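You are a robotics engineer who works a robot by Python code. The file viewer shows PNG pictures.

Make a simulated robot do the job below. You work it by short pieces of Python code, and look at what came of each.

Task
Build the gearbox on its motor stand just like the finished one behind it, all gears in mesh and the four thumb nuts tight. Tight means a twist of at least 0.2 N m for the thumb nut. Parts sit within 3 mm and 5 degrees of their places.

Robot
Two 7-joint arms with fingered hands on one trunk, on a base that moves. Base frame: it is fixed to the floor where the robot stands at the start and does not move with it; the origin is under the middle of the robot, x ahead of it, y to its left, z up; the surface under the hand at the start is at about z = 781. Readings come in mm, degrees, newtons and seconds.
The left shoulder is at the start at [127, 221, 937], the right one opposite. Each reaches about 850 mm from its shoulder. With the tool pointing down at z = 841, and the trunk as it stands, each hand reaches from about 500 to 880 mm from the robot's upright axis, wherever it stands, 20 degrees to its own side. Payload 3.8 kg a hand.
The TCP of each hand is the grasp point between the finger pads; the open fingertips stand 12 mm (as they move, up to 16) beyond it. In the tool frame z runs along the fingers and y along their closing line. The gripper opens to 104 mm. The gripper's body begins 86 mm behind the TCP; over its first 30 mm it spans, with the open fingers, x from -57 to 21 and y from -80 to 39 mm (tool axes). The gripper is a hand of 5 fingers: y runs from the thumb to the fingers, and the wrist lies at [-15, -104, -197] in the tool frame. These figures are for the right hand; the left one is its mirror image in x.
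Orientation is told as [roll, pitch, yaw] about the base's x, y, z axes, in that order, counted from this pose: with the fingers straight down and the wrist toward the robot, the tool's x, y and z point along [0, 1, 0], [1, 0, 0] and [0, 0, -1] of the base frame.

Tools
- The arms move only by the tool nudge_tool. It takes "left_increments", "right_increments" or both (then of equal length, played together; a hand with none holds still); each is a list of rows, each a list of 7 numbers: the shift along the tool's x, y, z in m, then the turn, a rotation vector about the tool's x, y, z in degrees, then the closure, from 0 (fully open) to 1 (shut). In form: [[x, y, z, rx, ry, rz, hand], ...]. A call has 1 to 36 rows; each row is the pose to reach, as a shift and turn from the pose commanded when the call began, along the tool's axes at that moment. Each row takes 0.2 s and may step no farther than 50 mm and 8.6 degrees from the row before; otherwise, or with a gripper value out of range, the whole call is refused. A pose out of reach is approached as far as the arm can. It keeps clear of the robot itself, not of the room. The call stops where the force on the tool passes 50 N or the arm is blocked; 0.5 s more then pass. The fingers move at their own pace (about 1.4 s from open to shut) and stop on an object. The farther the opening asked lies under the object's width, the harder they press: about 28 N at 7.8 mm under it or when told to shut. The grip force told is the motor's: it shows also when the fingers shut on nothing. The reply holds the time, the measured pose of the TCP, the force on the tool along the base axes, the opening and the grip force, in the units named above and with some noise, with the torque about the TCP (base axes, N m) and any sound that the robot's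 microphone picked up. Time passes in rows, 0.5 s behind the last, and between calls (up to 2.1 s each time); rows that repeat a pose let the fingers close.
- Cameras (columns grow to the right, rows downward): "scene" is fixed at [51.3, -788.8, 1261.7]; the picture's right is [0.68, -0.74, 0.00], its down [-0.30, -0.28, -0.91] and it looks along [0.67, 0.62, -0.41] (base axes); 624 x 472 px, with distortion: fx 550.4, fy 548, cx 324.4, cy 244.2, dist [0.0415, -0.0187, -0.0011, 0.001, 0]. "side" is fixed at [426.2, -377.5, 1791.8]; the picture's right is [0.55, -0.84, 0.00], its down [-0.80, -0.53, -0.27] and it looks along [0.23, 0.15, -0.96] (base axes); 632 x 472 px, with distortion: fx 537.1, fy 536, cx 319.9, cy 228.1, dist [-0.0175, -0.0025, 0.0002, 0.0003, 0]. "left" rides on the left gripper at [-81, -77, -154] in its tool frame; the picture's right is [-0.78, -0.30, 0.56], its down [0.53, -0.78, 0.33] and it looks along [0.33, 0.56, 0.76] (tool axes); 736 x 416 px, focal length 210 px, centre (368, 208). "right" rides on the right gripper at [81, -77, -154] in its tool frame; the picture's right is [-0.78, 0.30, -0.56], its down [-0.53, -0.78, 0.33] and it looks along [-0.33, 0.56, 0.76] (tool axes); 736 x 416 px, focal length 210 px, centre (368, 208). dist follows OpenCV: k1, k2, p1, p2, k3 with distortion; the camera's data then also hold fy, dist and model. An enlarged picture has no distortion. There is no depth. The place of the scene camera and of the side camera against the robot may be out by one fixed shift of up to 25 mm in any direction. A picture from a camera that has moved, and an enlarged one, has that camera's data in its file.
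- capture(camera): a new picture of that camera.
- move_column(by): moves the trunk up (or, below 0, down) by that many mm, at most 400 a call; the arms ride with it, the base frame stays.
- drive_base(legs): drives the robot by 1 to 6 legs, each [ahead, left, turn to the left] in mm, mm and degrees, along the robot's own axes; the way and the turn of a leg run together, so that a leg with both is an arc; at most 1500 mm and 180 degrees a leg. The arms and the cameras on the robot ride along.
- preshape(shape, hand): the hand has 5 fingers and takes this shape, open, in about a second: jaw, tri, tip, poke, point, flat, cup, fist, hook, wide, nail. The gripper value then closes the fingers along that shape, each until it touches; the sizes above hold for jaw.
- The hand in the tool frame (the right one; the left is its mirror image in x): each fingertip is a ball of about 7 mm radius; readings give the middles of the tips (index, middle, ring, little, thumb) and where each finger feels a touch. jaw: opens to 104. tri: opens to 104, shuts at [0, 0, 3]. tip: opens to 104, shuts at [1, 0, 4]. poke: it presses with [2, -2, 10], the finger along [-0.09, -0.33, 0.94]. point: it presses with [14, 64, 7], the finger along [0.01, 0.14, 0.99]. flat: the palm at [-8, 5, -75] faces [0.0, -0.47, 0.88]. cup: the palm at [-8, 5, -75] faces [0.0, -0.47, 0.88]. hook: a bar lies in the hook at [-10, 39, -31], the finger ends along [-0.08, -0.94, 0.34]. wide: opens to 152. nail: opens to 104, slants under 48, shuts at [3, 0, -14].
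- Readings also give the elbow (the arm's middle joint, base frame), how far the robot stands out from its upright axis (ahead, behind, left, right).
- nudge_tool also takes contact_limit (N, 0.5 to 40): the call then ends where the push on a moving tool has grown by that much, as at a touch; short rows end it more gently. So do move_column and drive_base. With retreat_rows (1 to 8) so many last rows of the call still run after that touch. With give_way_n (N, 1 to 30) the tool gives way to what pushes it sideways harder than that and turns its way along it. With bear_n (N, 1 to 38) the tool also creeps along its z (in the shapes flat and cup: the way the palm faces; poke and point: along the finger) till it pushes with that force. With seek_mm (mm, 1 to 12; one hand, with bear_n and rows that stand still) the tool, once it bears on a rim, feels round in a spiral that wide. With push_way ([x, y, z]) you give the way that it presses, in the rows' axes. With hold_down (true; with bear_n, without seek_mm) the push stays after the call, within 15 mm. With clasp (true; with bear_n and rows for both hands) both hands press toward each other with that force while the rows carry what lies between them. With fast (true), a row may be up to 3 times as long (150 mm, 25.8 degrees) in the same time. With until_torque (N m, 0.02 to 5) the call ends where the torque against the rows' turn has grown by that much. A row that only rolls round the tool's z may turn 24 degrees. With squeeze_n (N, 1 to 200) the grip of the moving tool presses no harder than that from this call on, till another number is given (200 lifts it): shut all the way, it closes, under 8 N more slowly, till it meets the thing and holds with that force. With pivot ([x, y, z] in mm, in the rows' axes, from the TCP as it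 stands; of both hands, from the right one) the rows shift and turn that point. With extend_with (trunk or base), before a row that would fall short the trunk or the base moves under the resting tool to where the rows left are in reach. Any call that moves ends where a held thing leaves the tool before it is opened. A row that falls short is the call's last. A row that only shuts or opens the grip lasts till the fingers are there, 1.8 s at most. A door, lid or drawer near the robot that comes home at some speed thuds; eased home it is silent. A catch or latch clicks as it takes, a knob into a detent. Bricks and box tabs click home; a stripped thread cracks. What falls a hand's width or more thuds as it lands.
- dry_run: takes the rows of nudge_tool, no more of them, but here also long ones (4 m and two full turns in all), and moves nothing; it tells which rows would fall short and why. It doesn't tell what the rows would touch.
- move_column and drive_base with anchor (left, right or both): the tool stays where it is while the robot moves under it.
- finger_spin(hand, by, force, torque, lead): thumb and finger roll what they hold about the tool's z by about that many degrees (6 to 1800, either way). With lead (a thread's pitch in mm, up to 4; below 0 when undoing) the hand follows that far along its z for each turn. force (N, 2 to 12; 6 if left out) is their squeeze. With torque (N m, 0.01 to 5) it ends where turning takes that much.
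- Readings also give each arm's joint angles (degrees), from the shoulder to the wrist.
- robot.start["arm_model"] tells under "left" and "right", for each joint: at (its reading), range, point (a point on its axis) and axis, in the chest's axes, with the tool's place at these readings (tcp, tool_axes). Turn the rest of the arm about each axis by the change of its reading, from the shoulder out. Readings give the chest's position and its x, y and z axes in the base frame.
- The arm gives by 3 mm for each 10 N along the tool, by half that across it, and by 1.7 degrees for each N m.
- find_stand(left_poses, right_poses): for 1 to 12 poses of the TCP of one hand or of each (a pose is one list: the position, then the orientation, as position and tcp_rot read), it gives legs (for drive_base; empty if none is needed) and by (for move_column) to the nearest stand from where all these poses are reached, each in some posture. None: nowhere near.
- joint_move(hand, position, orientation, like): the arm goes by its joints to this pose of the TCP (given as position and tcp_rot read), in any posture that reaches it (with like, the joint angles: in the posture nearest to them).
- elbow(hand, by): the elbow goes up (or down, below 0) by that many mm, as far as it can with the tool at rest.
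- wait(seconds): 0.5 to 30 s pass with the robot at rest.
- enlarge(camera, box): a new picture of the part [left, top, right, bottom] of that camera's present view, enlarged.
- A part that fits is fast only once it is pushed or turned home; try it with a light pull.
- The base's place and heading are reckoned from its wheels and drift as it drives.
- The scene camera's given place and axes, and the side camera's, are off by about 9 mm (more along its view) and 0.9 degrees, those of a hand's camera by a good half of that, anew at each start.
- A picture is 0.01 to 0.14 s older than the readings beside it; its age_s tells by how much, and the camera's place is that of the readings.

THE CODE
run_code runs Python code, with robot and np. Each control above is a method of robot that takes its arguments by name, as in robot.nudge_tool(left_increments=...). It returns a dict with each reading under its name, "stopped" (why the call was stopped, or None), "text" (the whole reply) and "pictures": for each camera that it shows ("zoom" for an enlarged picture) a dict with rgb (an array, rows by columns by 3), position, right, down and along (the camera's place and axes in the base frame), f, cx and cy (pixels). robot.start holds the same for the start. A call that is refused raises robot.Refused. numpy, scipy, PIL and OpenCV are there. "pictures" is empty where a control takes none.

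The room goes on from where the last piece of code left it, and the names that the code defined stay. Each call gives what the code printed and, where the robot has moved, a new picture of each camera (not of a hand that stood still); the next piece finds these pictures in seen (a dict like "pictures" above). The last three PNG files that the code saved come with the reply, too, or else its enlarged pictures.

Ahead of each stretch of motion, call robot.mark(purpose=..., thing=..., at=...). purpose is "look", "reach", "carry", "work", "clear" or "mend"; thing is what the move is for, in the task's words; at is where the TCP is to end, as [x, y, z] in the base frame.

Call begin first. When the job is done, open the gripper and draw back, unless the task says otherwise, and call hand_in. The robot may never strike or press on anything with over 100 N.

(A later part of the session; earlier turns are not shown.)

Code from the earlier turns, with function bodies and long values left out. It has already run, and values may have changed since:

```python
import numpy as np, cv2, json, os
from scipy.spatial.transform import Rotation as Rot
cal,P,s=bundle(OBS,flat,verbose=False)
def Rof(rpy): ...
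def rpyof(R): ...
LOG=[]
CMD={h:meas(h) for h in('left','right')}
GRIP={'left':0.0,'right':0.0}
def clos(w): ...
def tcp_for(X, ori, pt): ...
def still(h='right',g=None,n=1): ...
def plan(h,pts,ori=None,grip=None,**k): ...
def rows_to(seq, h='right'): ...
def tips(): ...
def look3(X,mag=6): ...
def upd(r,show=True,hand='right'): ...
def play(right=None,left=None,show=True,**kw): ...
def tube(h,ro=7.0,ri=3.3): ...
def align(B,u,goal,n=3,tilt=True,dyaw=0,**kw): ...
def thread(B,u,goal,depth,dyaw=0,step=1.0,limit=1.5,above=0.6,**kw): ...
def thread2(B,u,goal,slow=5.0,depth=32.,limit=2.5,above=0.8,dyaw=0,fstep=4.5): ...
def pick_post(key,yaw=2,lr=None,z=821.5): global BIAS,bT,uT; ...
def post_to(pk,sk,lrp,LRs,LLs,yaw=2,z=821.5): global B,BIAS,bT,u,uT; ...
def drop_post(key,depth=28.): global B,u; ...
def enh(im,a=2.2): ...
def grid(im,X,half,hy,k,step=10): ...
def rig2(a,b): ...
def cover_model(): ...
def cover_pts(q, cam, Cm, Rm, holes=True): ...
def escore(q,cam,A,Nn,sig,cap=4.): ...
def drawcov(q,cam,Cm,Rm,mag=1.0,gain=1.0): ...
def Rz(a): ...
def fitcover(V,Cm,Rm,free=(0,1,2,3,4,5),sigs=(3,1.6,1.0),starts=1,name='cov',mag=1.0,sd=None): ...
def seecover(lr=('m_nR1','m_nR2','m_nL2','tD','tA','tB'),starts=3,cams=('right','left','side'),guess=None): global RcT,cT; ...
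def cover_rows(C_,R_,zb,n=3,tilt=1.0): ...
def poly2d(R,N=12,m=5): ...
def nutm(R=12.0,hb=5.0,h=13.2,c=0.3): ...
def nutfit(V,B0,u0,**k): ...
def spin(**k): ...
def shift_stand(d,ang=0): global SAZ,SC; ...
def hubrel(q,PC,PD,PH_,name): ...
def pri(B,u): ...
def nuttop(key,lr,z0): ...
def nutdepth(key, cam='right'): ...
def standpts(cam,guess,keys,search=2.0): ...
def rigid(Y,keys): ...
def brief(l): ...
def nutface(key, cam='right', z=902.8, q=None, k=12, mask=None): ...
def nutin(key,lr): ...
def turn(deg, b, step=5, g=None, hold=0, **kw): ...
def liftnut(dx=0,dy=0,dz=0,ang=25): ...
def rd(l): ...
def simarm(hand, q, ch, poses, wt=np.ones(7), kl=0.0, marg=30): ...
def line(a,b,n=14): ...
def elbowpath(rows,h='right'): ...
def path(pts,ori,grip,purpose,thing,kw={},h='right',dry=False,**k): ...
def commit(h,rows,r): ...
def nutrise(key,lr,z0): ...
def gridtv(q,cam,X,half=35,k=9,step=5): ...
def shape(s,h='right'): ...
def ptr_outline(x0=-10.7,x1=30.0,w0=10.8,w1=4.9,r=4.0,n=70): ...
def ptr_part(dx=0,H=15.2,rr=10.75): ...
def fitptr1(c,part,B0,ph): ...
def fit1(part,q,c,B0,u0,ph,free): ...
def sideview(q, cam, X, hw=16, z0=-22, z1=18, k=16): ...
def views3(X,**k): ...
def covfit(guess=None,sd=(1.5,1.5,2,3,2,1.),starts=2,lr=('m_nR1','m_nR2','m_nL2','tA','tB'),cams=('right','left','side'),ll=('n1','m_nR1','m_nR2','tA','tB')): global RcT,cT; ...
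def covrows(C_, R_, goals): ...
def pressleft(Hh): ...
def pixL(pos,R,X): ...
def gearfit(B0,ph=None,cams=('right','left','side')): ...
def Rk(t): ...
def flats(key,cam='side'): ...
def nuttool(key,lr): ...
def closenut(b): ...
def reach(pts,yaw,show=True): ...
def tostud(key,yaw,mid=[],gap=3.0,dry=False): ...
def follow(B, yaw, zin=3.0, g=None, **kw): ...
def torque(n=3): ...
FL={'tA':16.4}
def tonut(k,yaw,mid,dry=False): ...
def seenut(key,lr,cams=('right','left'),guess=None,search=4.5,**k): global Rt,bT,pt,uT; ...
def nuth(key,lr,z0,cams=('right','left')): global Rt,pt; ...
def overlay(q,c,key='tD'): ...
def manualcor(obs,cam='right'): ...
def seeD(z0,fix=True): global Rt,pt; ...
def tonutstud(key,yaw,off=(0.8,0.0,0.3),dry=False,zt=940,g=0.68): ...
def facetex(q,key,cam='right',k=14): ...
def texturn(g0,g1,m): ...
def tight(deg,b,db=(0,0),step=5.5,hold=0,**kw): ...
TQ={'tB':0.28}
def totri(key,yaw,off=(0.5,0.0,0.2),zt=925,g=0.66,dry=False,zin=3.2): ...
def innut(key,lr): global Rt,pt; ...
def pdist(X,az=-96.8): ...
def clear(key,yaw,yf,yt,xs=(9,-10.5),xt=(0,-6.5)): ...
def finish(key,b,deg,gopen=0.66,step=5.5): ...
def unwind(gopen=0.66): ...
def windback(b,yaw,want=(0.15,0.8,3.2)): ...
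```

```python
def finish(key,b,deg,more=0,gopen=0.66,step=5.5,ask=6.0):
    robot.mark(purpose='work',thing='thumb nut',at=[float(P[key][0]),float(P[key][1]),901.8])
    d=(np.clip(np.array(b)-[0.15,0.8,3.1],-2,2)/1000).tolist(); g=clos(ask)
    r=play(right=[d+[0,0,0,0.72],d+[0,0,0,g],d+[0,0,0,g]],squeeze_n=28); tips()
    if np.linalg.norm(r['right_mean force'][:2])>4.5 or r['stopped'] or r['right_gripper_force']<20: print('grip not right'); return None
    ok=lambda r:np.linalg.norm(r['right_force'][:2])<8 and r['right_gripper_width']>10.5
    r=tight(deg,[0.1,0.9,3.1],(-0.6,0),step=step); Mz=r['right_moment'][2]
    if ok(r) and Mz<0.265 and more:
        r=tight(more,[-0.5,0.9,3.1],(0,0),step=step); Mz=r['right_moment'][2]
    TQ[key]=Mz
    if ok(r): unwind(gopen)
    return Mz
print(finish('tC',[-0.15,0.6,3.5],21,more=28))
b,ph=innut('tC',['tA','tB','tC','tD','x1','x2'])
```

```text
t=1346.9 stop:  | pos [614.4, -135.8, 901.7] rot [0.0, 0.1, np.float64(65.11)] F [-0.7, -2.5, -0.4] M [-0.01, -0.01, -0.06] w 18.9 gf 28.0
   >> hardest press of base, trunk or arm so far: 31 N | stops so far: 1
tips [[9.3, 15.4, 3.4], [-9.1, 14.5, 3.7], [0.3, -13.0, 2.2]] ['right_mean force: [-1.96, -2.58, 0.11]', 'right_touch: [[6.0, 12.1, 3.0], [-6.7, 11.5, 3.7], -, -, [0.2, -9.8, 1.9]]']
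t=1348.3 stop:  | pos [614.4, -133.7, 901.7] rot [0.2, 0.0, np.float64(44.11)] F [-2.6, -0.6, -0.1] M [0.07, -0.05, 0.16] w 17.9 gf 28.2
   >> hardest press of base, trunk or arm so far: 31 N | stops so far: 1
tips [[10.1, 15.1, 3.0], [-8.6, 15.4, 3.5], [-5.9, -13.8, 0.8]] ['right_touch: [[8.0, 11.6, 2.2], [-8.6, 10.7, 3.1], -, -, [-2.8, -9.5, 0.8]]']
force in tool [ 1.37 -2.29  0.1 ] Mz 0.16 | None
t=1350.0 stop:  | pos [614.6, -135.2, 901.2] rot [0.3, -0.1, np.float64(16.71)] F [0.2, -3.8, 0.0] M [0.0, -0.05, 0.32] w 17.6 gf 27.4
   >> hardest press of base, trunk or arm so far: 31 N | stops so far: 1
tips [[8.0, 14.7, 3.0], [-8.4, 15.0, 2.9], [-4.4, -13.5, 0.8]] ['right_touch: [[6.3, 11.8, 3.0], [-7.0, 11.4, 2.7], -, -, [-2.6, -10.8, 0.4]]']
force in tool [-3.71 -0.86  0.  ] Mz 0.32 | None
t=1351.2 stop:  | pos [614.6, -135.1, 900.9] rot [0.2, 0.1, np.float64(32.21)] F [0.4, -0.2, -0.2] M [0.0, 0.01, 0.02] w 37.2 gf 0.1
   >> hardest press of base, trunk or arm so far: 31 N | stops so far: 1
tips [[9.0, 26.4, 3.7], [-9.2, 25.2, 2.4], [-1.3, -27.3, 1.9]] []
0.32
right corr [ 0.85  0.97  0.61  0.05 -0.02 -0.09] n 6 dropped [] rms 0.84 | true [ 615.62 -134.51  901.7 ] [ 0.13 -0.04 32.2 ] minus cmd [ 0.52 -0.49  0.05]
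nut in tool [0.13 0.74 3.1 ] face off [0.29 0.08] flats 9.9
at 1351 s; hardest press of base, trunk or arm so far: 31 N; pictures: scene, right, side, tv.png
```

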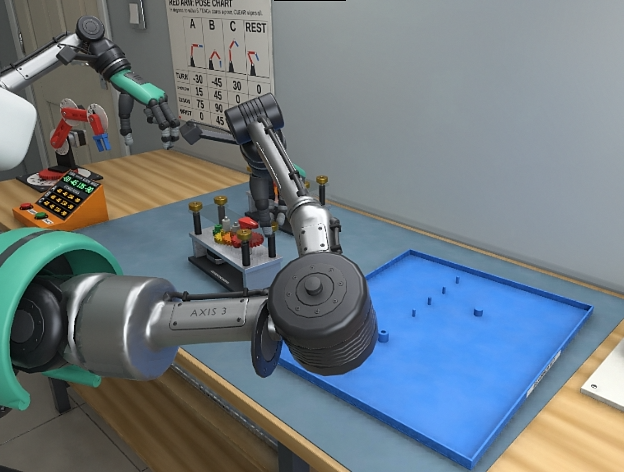

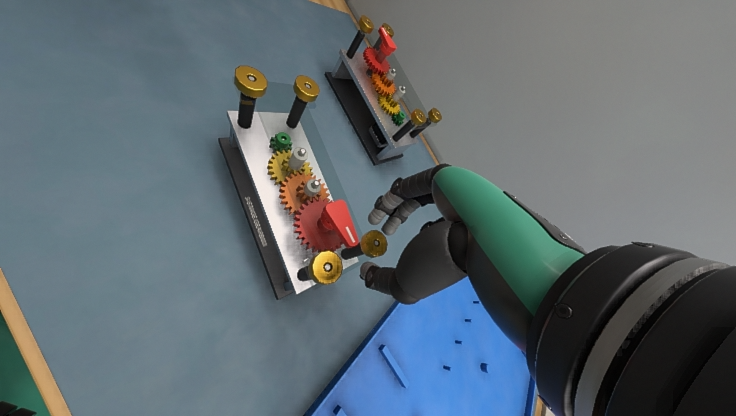

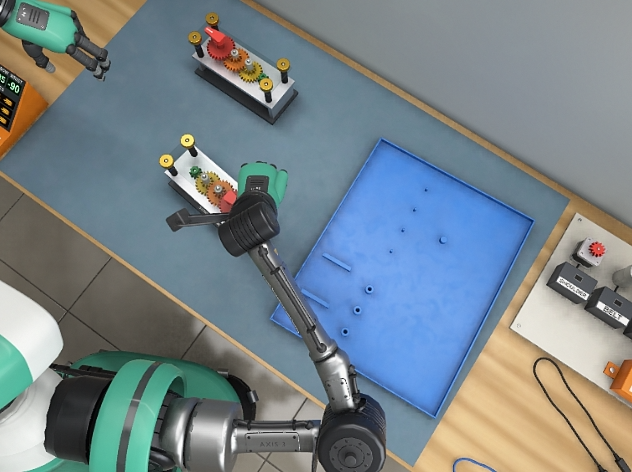

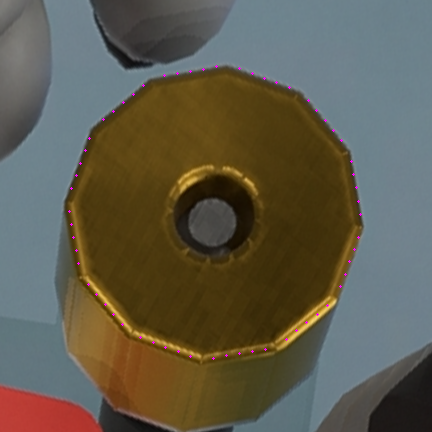

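```python
FL['tC']=9.9
print(clear('tD',142,25,26,xt=(0,-1.5)),clear('tD',142,15,14,xt=(0,-1.5)),clear('tD',98,15,14))
p0=CMD['right'][0]; Rn=Rof([0,0,142]); t=tcp_for([*P['tD'][:2],898.6],Rn,[0.15,0.9,3.4])-np.array([0.0,0.0,0.7])
rows=plan('right',[[p0[0],p0[1],938],[t[0],t[1],938],t],Rn,0.66,ospan=(.18,.8),acc=5,v=36,blend=14,wmax=8.3); print(len(rows))
pc,Rc=CMD['right']; mins=[]
for rw in rows:
    p=pc+Rc@np.array(rw[:3])*1000; R_=Rc@Rot.from_rotvec(np.radians(rw[3:6])).as_matrix()
    mins.append(min(pdist(p+R_@np.array([x,y+s*0.8*k,z-k]))-(7.3+0.08*k) for x,y,z,s in((9,26,4,1),(-9.5,25.5,4,1),(-1,-27,2.5,-1)) for k in range(0,22,3)))
print(np.round(mins)); print(robot.dry_run(right_increments=rows)['text'][:200]); elbowpath(rows)
```

```text
[38.7 25.5 11.9 10.6] [31.3 18.1  8.2  6.7] [24.4  5.  19.2 14.1]
29
[17. 17. 17. 17. 17. 18. 20. 23. 23. 22. 21. 21. 21. 21. 21. 21. 21. 24. 26. 23. 17. 14. 12. 12. 12. 12. 12. 12. 12.]
every row is in reach
right fingertips at the last pose, as now bent (base frame): [[540.0, -117.0, 897.0], [552.0, -103.0, 898.0], [586.0, -110.0, 962.0], [594.0, -102.0, 968.0], [588.0, -142.0, 899.
elbow: nearest the table [ 390. -467.  969.] gap 187 | end [ 439. -411. 1019.] q [ -18.  113.   61.   96.  146. -100.  -83.] margin 13
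at 1351 s; hardest press of base, trunk or arm so far: 31 N; pictures: scene, side
```

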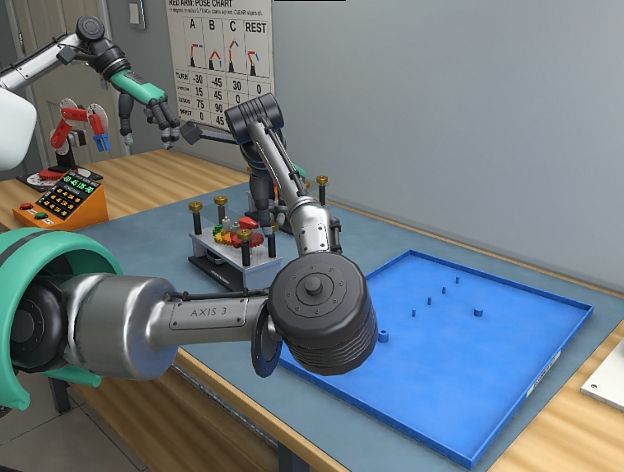

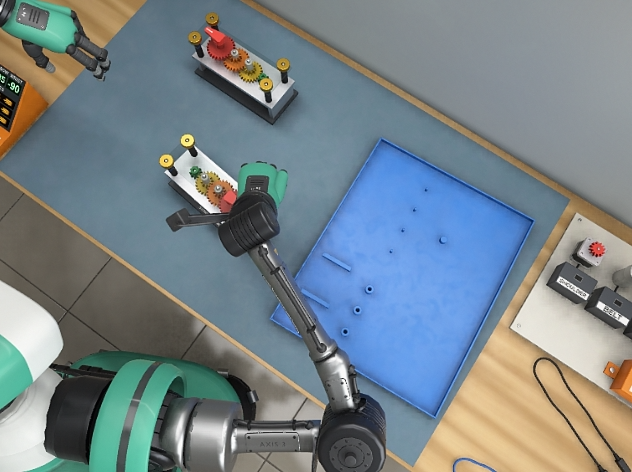

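```python
robot.mark(purpose='reach',thing='thumb nut',at=t.tolist())
r=play(right=rows); tips()
b,ph=innut('tD',['tD'])
look3(P['tD'])
```

```text
t=1357.2 stop:  | pos [565.2, -128.0, 901.4] rot [-0.1, 0.2, np.float64(141.91)] F [0.4, 0.2, -0.2] M [0.0, 0.0, -0.01] w 35.7 gf 0.1
   >> hardest press of base, trunk or arm so far: 31 N | stops so far: 1
tips [[9.3, 25.0, 4.3], [-8.5, 25.0, 4.0], [0.1, -25.3, 3.7]] []
right corr [ 0.73  1.36  1.01  0.13 -0.04 -0.04] n 1 dropped [] rms 0.35 | true [ 566.57 -128.03  902.5 ] [ -0.2   -0.   141.72] minus cmd [ 1.02 -1.18  1.2 ]
nut in tool [-0.13  2.43  3.9 ] face off [-0.09  0.24] flats 8.7
at 1357 s; hardest press of base, trunk or arm so far: 31 N; pictures: scene, right, side, tv.png, look.png
```

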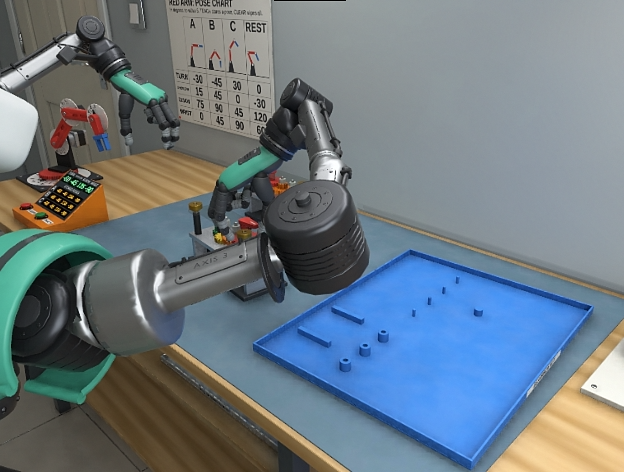

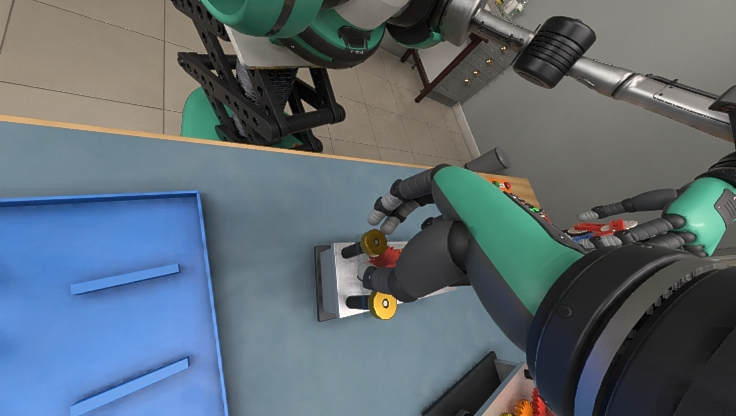

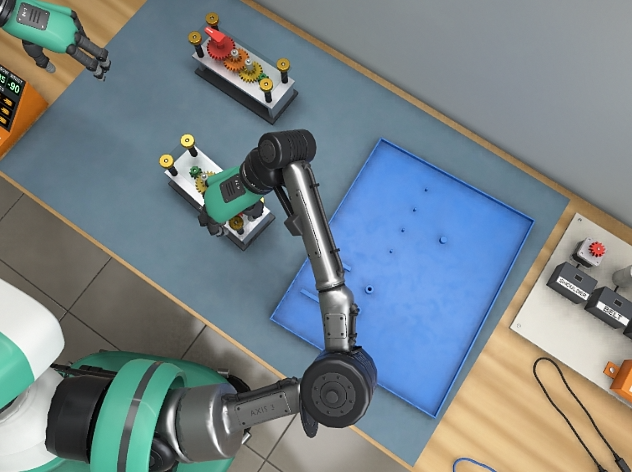

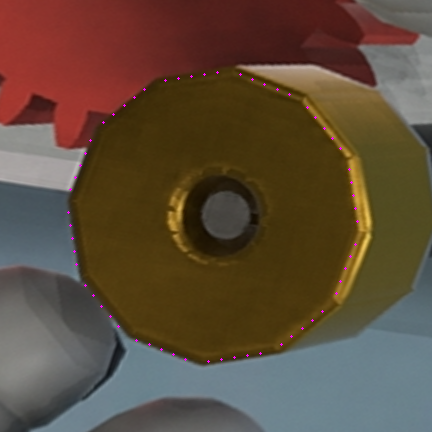

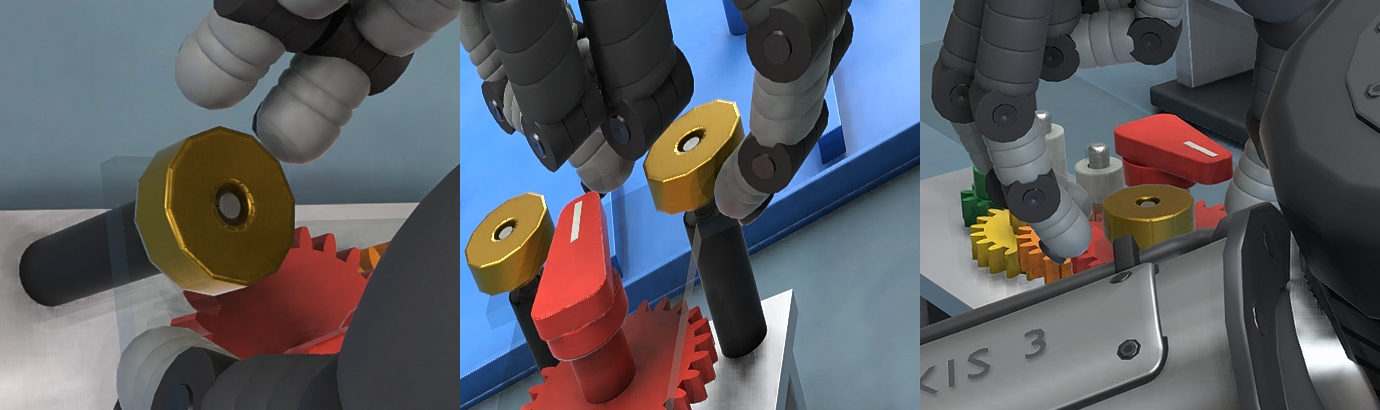

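```python
print(finish('tD',[-0.1,2.3,3.5],43))
b,ph=innut('tD',['tD'])
look3(P['tD'])
```

```text
t=1358.9 stop:  | pos [565.8, -126.8, 901.9] rot [-0.1, 0.1, np.float64(141.91)] F [1.1, 1.0, 1.4] M [0.0, 0.03, -0.04] w 6.0 gf 9.1
   >> hardest press of base, trunk or arm so far: 31 N | stops so far: 1
tips [[8.8, 10.5, 3.4], [-9.0, 8.5, 2.4], [1.5, -13.3, 3.1]] ['right_mean force: [1.04, -0.73, 1.09]', 'right_touch: [[8.0, 10.8, 4.3], [-7.4, 6.9, 2.8], -, -, [1.1, -11.0, 2.9]]']
grip not right
None
right corr [ 0.44  0.29  0.19  0.03 -0.03 -0.02] n 1 dropped [] rms 0.11 | true [ 565.52 -126.22  901.4 ] [ -0.15   0.   141.73] minus cmd [ 0.99 -0.49  0.5 ]
nut in tool [0.64 0.48 2.8 ] face off [-0.76 -0.57] flats 12.0
at 1359 s; hardest press of base, trunk or arm so far: 31 N; pictures: scene, right, side, tv.png, look.png
```

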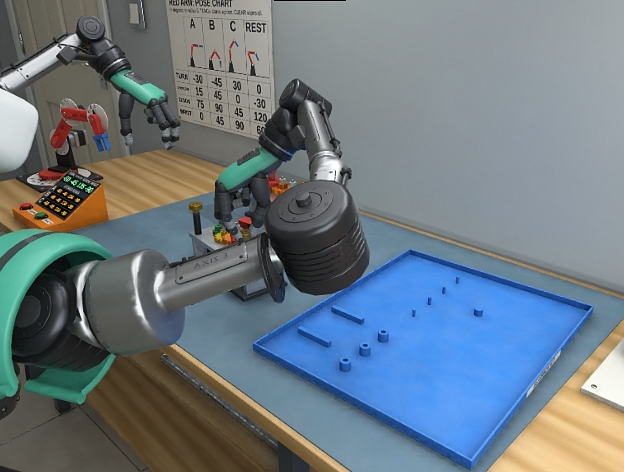

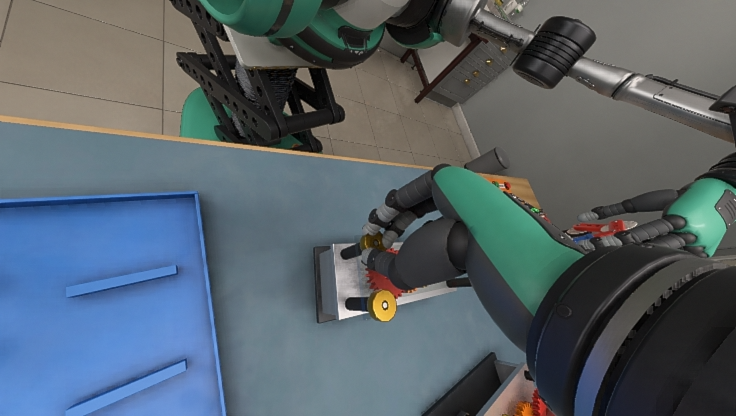

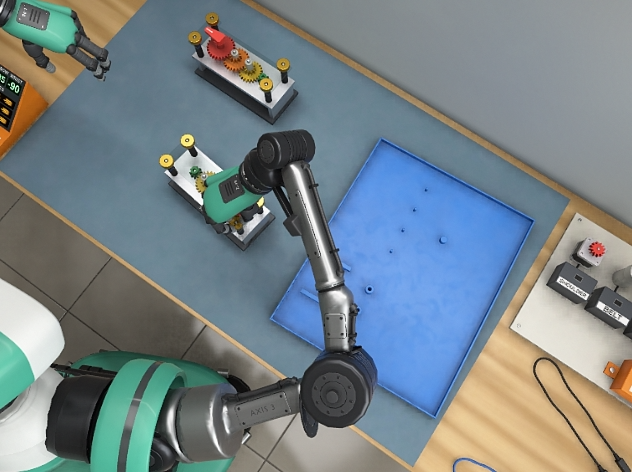

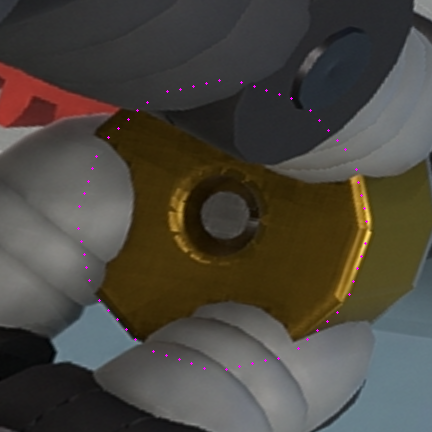

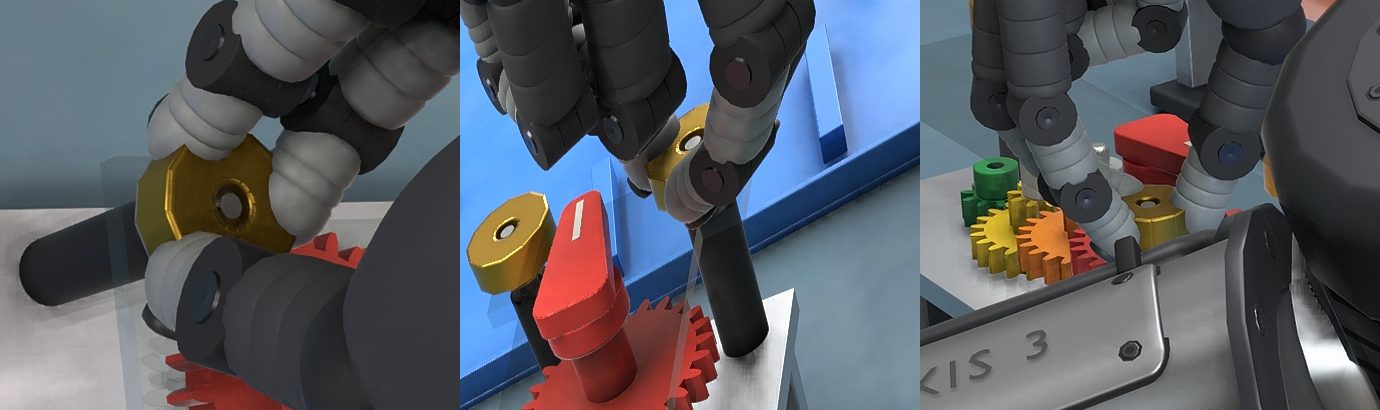

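```python
robot.mark(purpose='mend',thing='thumb nut',at=[565,-127,901.8])
p0,Rc=CMD['right']; bb=np.array([0.4,0.8,3.1]); A=p0+Rc@bb
seq=[(p0,Rc,0.68)]+[(A-Rz(-a)@Rc@(bb+np.array([-0.25,0.2,0.3])*a/7),Rz(-a)@Rc,0.68) for a in(3.5,7)]
r=play(right=rows_to(seq)); tips()
b,ph=innut('tD',['tD','tC'])
look3(P['tD'])
```

```text
t=1360.9 stop:  | pos [565.1, -126.9, 900.3] rot [0.0, 0.0, np.float64(135.11)] F [0.1, -0.2, 0.6] M [-0.01, -0.01, -0.05] w 33.8 gf 0.1
   >> hardest press of base, trunk or arm so far: 31 N | stops so far: 1
tips [[10.2, 24.6, 4.4], [-8.7, 24.1, 3.3], [0.4, -25.1, 3.2]] []
right corr [ 0.11  1.95  0.48  0.13 -0.06  0.08] n 2 dropped [] rms 0.90 | true [ 564.9  -126.91  901.91] [ -0.08  -0.09 135.05] minus cmd [ 0.44 -0.76  0.71]
nut in tool [-0.25  0.45  3.31] face off [-0.18  0.53] flats 9.2
at 1361 s; hardest press of base, trunk or arm so far: 31 N; pictures: scene, right, side, tv.png, look.png
```

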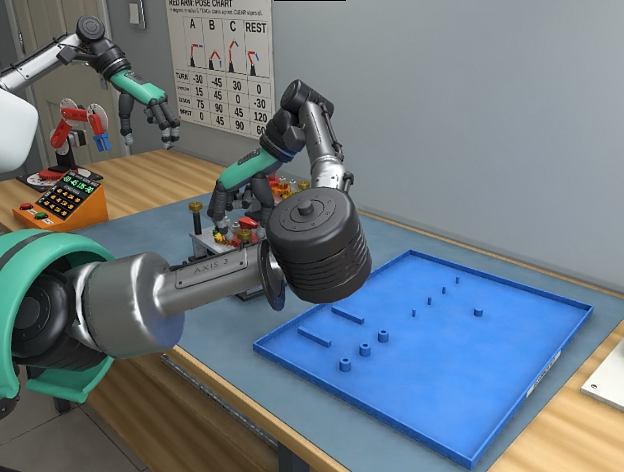

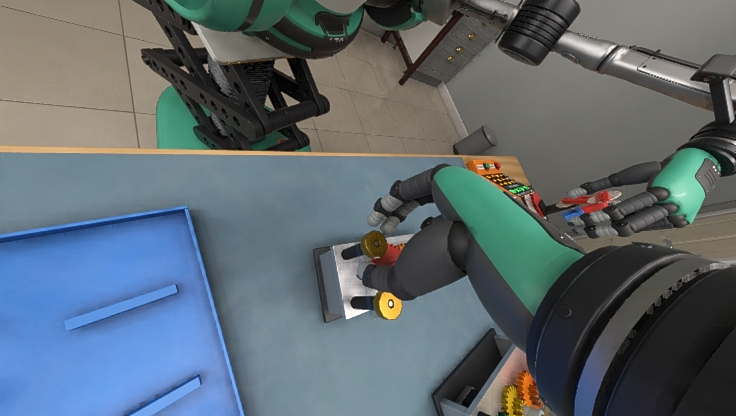

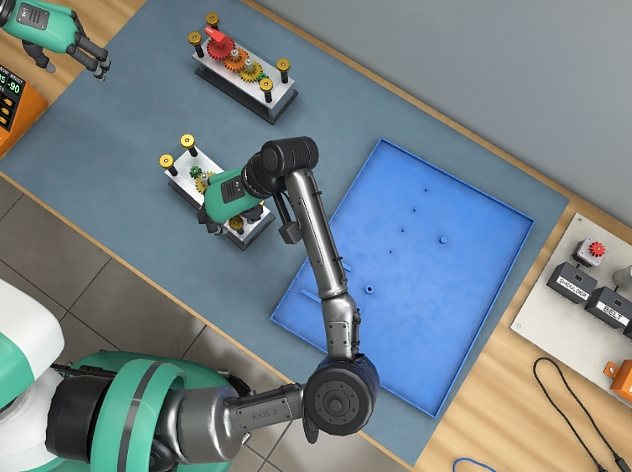

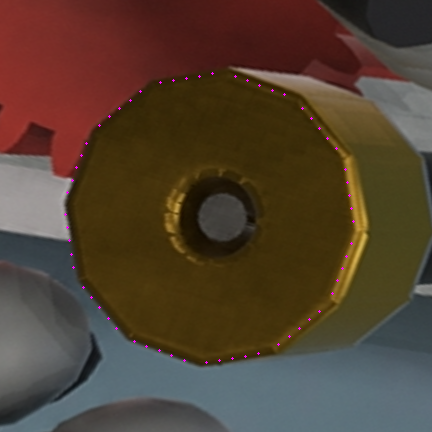

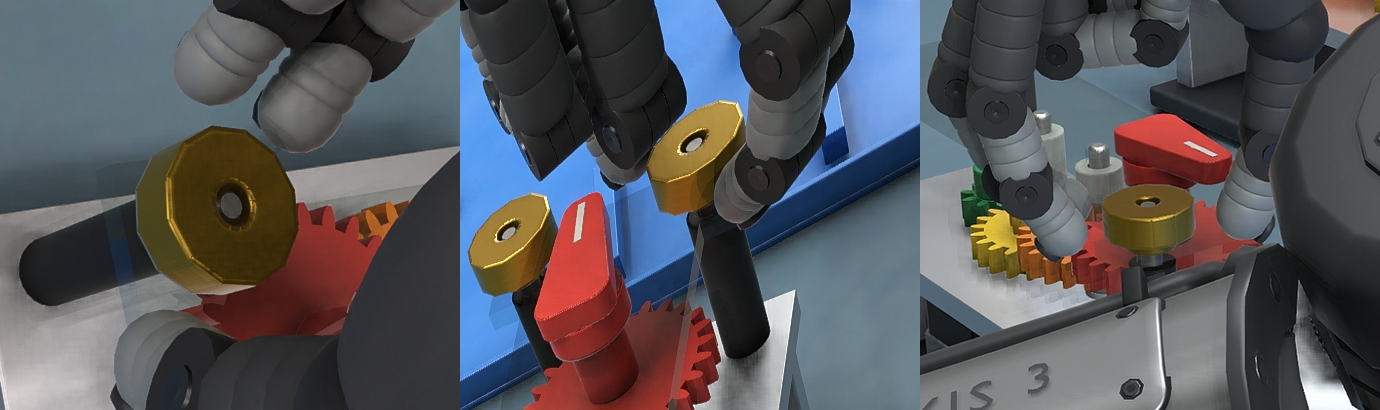

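```python
def finish(key,b,deg,more=0,gopen=0.66,step=5.5,ask=6.5):
    robot.mark(purpose='work',thing='thumb nut',at=[float(P[key][0]),float(P[key][1]),901.8])
    d=(np.clip(np.array(b)-[0.15,0.8,3.1],-2,2)/1000).tolist(); g=clos(ask)
    r=play(right=[d+[0,0,0,0.74],d+[0,0,0,clos(19)],d+[0,0,0,g],d+[0,0,0,g]],squeeze_n=28); tips()
    if np.linalg.norm(r['right_mean force'][:2])>4.5 or r['stopped'] or r['right_gripper_force']<20: print('grip not right'); return None
    ok=lambda r:np.linalg.norm(r['right_force'][:2])<8 and r['right_gripper_width']>10.5
    r=tight(deg,[0.1,0.9,3.1],(-0.6,0),step=step); Mz=r['right_moment'][2]
    if ok(r) and Mz<0.275 and more:
        r=tight(more,[-0.5,0.9,3.1],(0,0),step=step); Mz=r['right_moment'][2]
    TQ[key]=Mz
    if ok(r): unwind(gopen)
    return Mz
print(finish('tD',[-0.4,0.9,3.3],37))
b,ph=innut('tD',['tD'])
look3(P['tD'])
```

```text
t=1362.6 stop:  | pos [565.9, -127.6, 901.4] rot [0.0, 0.0, np.float64(135.11)] F [-0.2, -1.8, 1.0] M [-0.02, 0.02, 0.05] w 18.2 gf 19.5
   >> hardest press of base, trunk or arm so far: 31 N | stops so far: 1
tips [[9.3, 15.7, 3.1], [-8.1, 14.8, 2.4], [0.0, -14.9, 1.7]] ['right_mean force: [1.02, -1.59, 0.27]', 'right_touch: [[6.3, 11.9, 3.3], [-6.9, 11.3, 3.2], -, -, [1.4, -9.7, 2.6]]']
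grip not right
None
right corr [ 0.17  0.53  0.42  0.05 -0.01 -0.01] n 1 dropped [] rms 0.13 | true [ 566.   -127.53  901.96] [  0.01  -0.18 134.91] minus cmd [ 1.22 -1.84  0.96]
nut in tool [0.09 1.66 3.36] face off [0.19 0.2 ] flats 8.4
at 1363 s; hardest press of base, trunk or arm so far: 31 N; pictures: scene, right, side, tv.png, look.png
```

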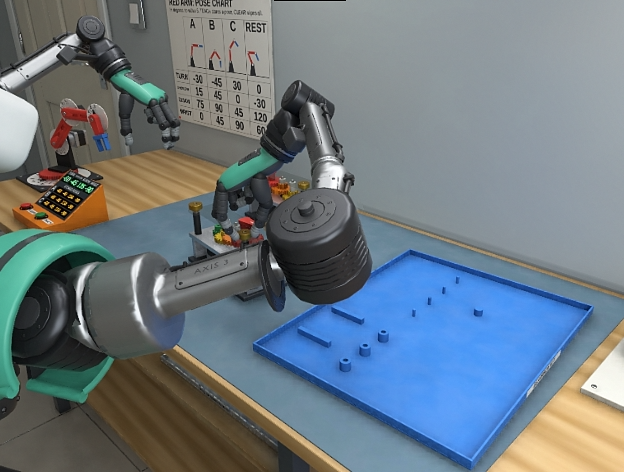

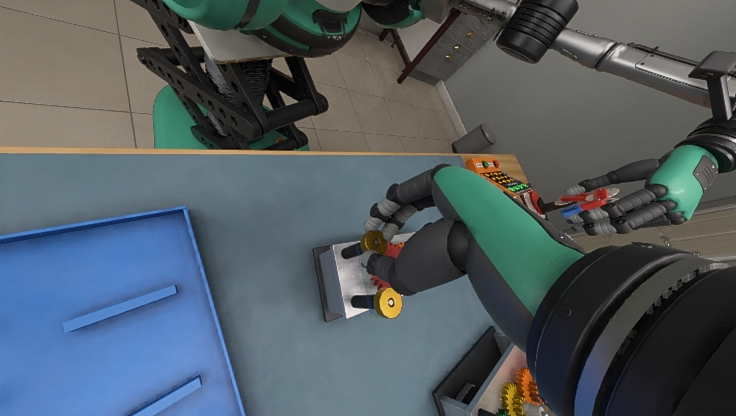

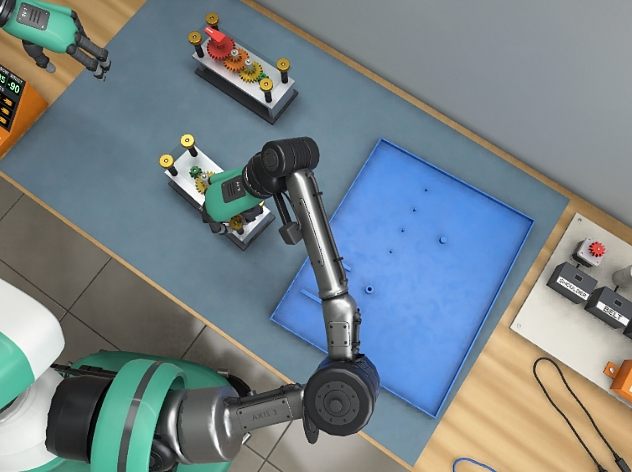

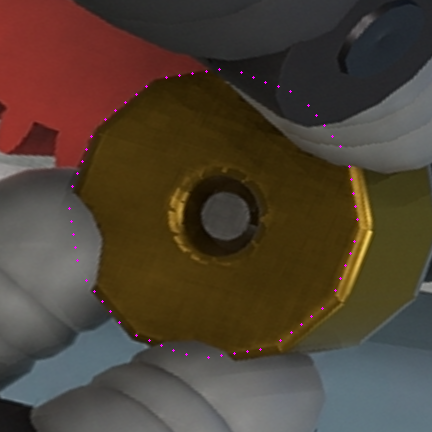

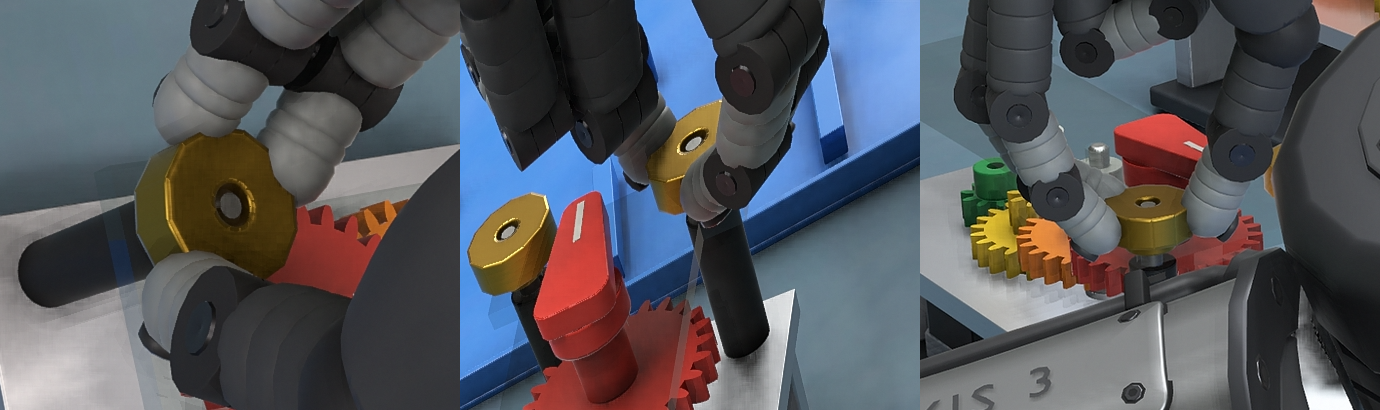

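```python
ok=lambda r:np.linalg.norm(r['right_force'][:2])<8 and r['right_gripper_width']>10.5
r=tight(37,[0.0,1.0,3.1],(-0.5,0),step=5.3); TQ['tD']=r['right_moment'][2]
if ok(r): unwind(0.66)
b,ph=innut('tD',['tD'])
look3(P['tD'])
```

```text
t=1364.6 stop:  | pos [563.2, -128.4, 900.6] rot [0.3, -0.1, np.float64(98.41)] F [1.3, -4.2, 0.8] M [-0.03, -0.01, 0.18] w 16.0 gf 28.4
   >> hardest press of base, trunk or arm so far: 31 N | stops so far: 1
tips [[9.7, 12.9, 2.9], [-10.0, 15.3, 1.8], [-5.3, -14.3, 2.1]] ['right_touch: [[8.1, 9.9, 3.1], [-7.9, 11.1, 1.9], -, -, [-2.8, -10.6, 1.8]]']
force in tool [-0.7  -4.34 -0.8 ] Mz 0.18 | None
t=1365.9 stop:  | pos [565.2, -125.2, 900.5] rot [0.1, -0.2, np.float64(113.81)] F [0.7, 0.4, 0.2] M [0.01, -0.02, -0.02] w 38.5 gf 0.1
   >> hardest press of base, trunk or arm so far: 31 N | stops so far: 1
tips [[10.2, 25.5, 2.6], [-9.7, 26.2, 2.7], [-2.0, -26.7, 1.7]] []
right corr [ 0.53  1.69  1.4   0.16 -0.06  0.01] n 1 dropped [] rms 0.44 | true [ 564.23 -126.73  902.02] [ -0.02  -0.36 113.87] minus cmd [-0.31 -0.86  1.02]
nut in tool [-0.6   0.06  3.42] face off [-0.21  0.22] flats 27.6
at 1366 s; hardest press of base, trunk or arm so far: 31 N; pictures: scene, right, side, tv.png, look.png
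```

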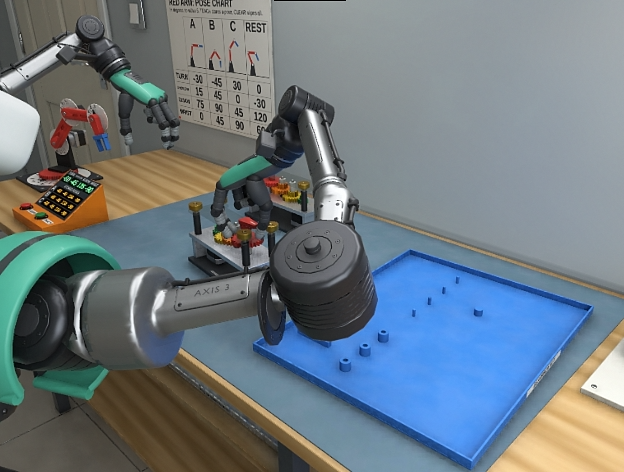

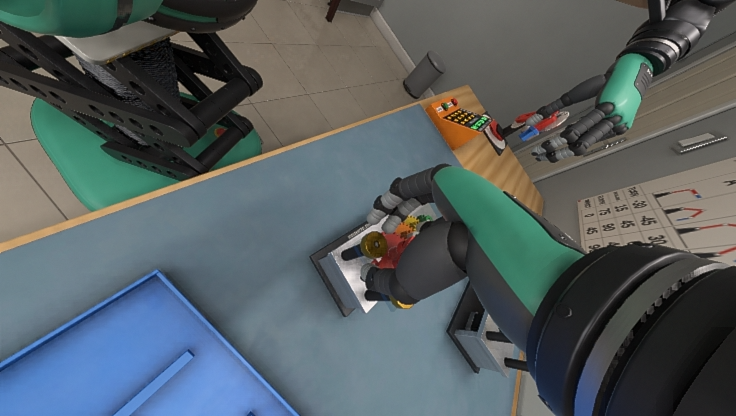

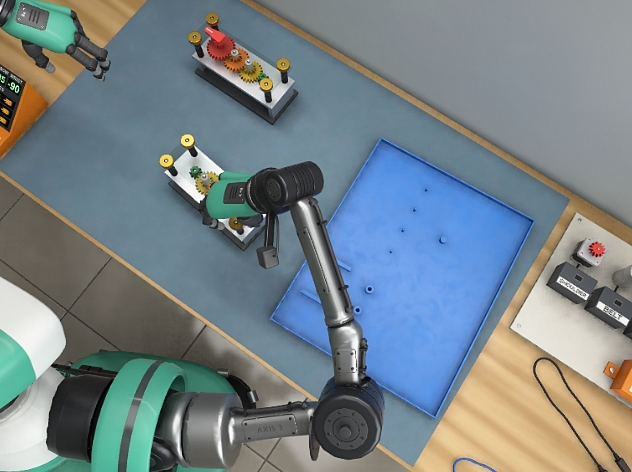

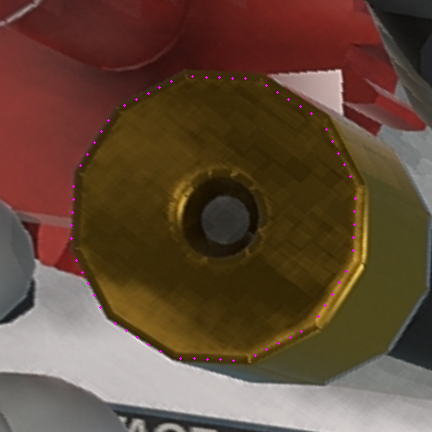

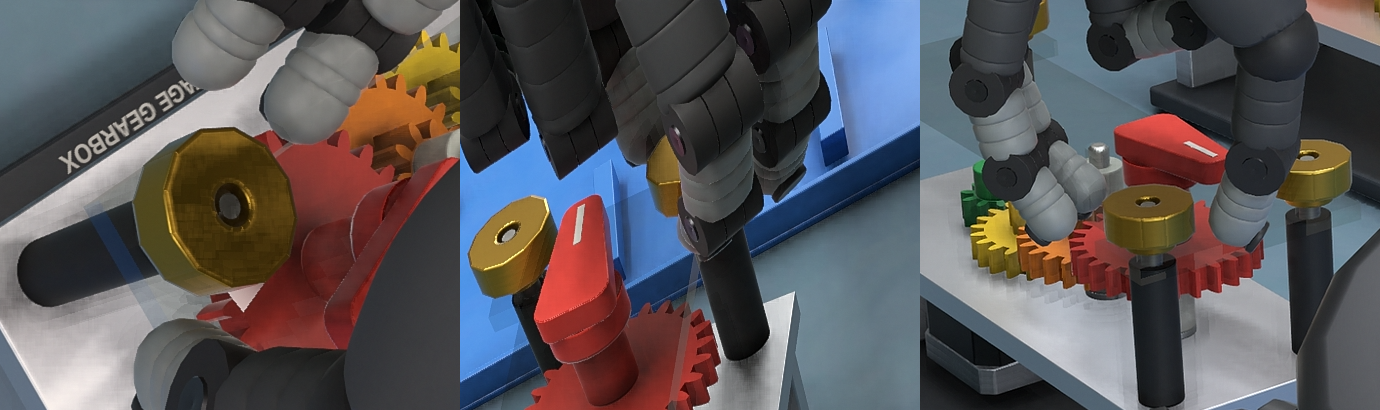

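```python
FL['tD']=27.6
p0,Rc=CMD['right']; A=p0+Rc@np.array([-0.6,0.3,3.4])
rows=rows_to([(A-Rz(a)@Rc@np.array([0.1,0.8,3.2]),Rz(a)@Rc,0.66) for a in(7.5,15,22.5,30)]); print(robot.dry_run(right_increments=rows)['text'][:60]); elbowpath(rows)
robot.mark(purpose='work',thing='thumb nut',at=[565,-127,901.8])
r=windback([-0.5,0.3,3.4],144)
b,ph=innut('tD',['tD','tC'])
look3(P['tD'])
```

```text
every row is in reach
right fingertips at the last pose, as 
elbow: nearest the table [ 421. -436.  998.] gap 216 | end [ 442. -407. 1018.] q [ -17.  114.   61.   95.  147. -101.  -84.] margin 14
t=1367.2 stop:  | pos [565.4, -126.1, 901.1] rot [0.0, -0.3, np.float64(144.31)] F [0.1, 0.7, 1.0] M [0.0, -0.02, 0.01] w 34.3 gf 0.0
   >> hardest press of base, trunk or arm so far: 31 N | stops so far: 1
tips [[9.1, 24.1, 4.3], [-7.7, 25.0, 3.3], [0.7, -26.0, 2.7]] []
right corr [ 0.59  0.73 -0.74  0.02 -0.01 -0.06] n 2 dropped [] rms 0.79 | true [ 565.31 -125.97  901.08] [ -0.06  -0.24 144.29] minus cmd [-0.31 -0.23  0.28]
nut in tool [0.69 0.18 2.48] face off [-0.24  0.09] flats 27.2
at 1367 s; hardest press of base, trunk or arm so far: 31 N; pictures: scene, right, side, tv.png, look.png
```

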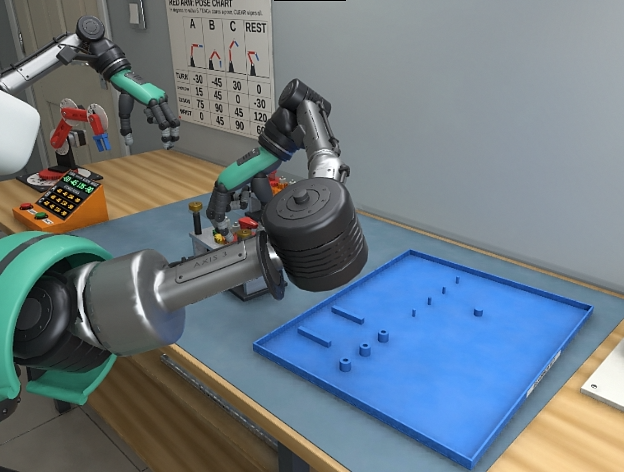

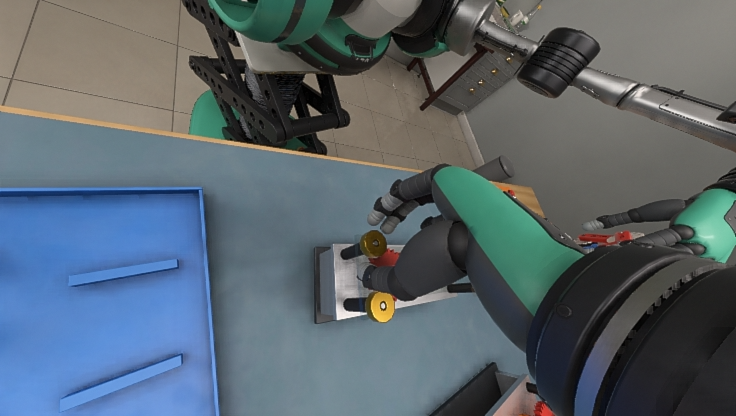

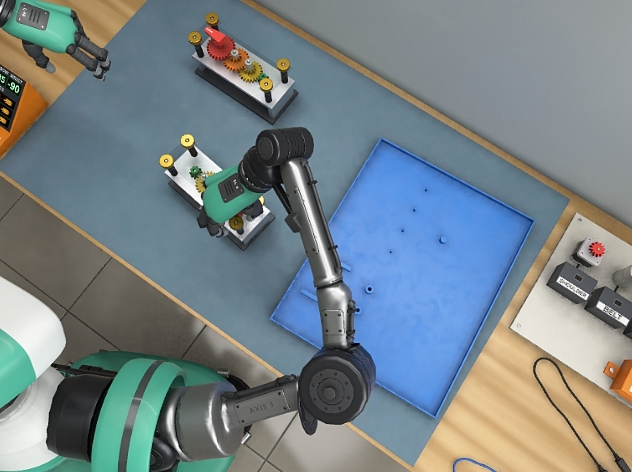

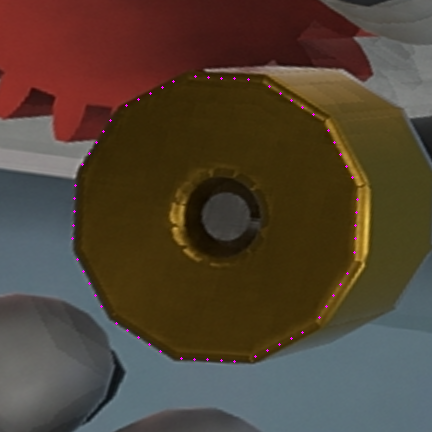

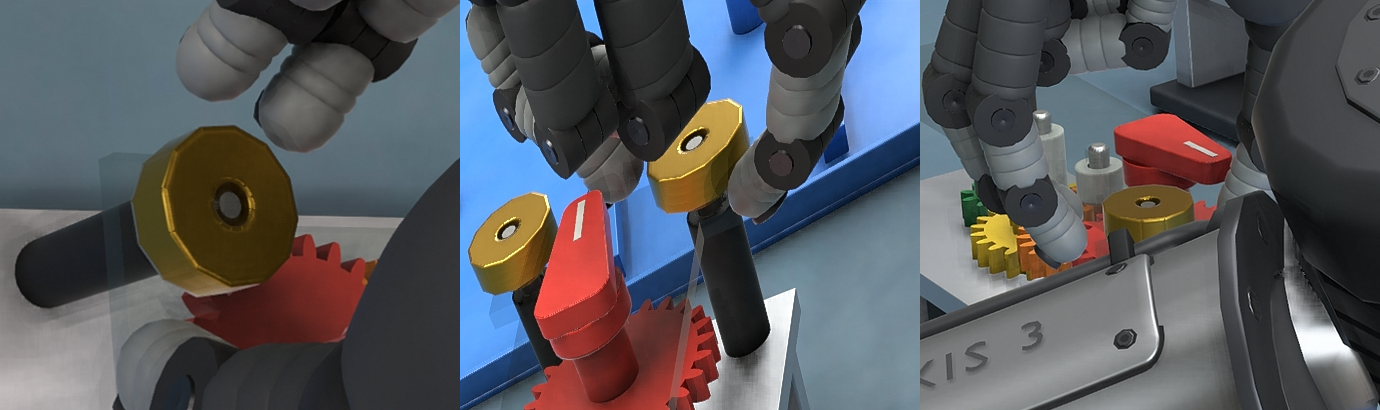

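```python
def grip3(key,b,ask=6.5):
    robot.mark(purpose='work',thing='thumb nut',at=[float(P[key][0]),float(P[key][1]),901.8])
    d=(np.clip(np.array(b)-[0.15,0.8,3.1],-2,2)/1000).tolist(); g=clos(ask)
    r=play(right=[d+[0,0,0,0.74],d+[0,0,0,clos(19)],d+[0,0,0,g],d+[0,0,0,g]],squeeze_n=28); tips()
    good=np.linalg.norm(r['right_mean force'][:2])<4.5 and not r['stopped'] and r['right_gripper_width']>13.5
    if not good: print('grip not right')
    return good
def stroke(key,parts,gopen=0.70):
    out=[]
    for i,dg in enumerate(parts):
        r=tight(dg,[0.1 if i==0 else -0.3,0.9,3.1],(-0.4,0) if i==0 else(0,0),step=5.5); Mz=r['right_moment'][2]; out.append(Mz)
        if not ok(r): print('stopped to look'); return out
        if Mz>=0.31 and i>0: break
    r=upd(robot.wait(seconds=0.5),False); LOG.append(r['text']); out.append(r['right_moment'][2]); print('held',r['right_moment'])
    if ok(r): play(right=still(g=gopen)); tips()
    return out
if grip3('tD',[0.7,0.5,2.5]): print(stroke('tD',[20,14,12]))
b,ph=innut('tD',['tD'])
look3(P['tD'])
```

```text
t=1369.0 stop:  | pos [566.0, -127.7, 901.5] rot [0.1, -0.3, np.float64(144.21)] F [-1.3, -2.9, 0.1] M [-0.01, 0.0, 0.02] w 18.8 gf 28.2
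   >> hardest press of base, trunk or arm so far: 31 N | stops so far: 1
tips [[7.5, 16.0, 3.0], [-10.4, 15.1, 1.7], [1.2, -15.3, 1.8]] ['right_mean force: [0.57, -2.58, 0.02]', 'right_touch: [[6.3, 11.4, 2.8], [-7.9, 11.1, 1.8], -, -, [0.2, -9.9, 1.1]]']
t=1370.2 stop:  | pos [564.2, -129.1, 901.8] rot [-0.1, 0.0, np.float64(124.21)] F [-0.7, -3.5, 0.5] M [0.01, 0.06, 0.08] w 17.8 gf 27.9
   >> hardest press of base, trunk or arm so far: 31 N | stops so far: 1
tips [[8.6, 13.2, 3.3], [-9.3, 16.0, 3.3], [-3.6, -13.8, 0.9]] ['right_touch: [[6.7, 11.2, 3.1], [-6.8, 13.2, 2.5], -, -, [-4.4, -9.9, 0.8]]']
force in tool [ 2.54 -2.51 -0.5 ] Mz 0.08 | None
t=1371.2 stop:  | pos [563.4, -129.2, 901.8] rot [0.1, -0.3, np.float64(110.81)] F [-2.9, -5.1, -0.6] M [0.0, 0.07, 0.22] w 16.3 gf 27.9
   >> hardest press of base, trunk or arm so far: 31 N | stops so far: 1
tips [[9.0, 12.8, 2.2], [-9.3, 16.0, 3.3], [-5.3, -13.8, 0.8]] ['right_touch: [[6.0, 10.2, 2.9], [-7.6, 12.4, 2.8], -, -, [-4.5, -9.1, 2.0]]']
force in tool [ 4.47 -3.8   0.6 ] Mz 0.22 | None
t=1372.3 stop:  | pos [563.2, -128.7, 902.0] rot [0.0, -0.1, np.float64(98.51)] F [-3.4, -4.5, 0.9] M [0.01, 0.02, 0.32] w 15.7 gf 27.9
   >> hardest press of base, trunk or arm so far: 31 N | stops so far: 1
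tips [[9.0, 12.8, 2.2], [-8.6, 15.8, 3.1], [-3.0, -14.7, 1.6]] ['right_touch: [[6.1, 10.6, 2.5], [-6.4, 12.6, 3.1], -, -, [-1.7, -10.0, 2.1]]']
force in tool [ 3.99 -3.98 -0.9 ] Mz 0.32 | None
held [0.03, 0.03, 0.35]
t=1375.2 stop:  | pos [564.4, -128.9, 902.2] rot [0.2, 0.0, np.float64(99.21)] F [0.6, 0.6, 0.0] M [0.02, -0.03, 0.01] w 30.9 gf 0.2
   >> hardest press of base, trunk or arm so far: 31 N | stops so far: 1
tips [[9.5, 23.0, 3.8], [-8.9, 23.8, 3.6], [-0.2, -24.4, 2.2]] ['right_mean force: [-0.24, -0.16, 0.56]']
[0.08, 0.22, 0.32, 0.35]
right corr [ 0.21  1.21  0.88  0.11 -0.04  0.02] n 1 dropped [] rms 0.29 | true [ 563.43 -128.85  902.34] [ 0.17 -0.07 99.37] minus cmd [-1.14 -2.    0.94]
nut in tool [-1.71  2.18  3.73] face off [ 0.14 -0.46] flats 12.7
at 1375 s; hardest press of base, trunk or arm so far: 31 N; pictures: scene, right, side, tv.png, look.png
```

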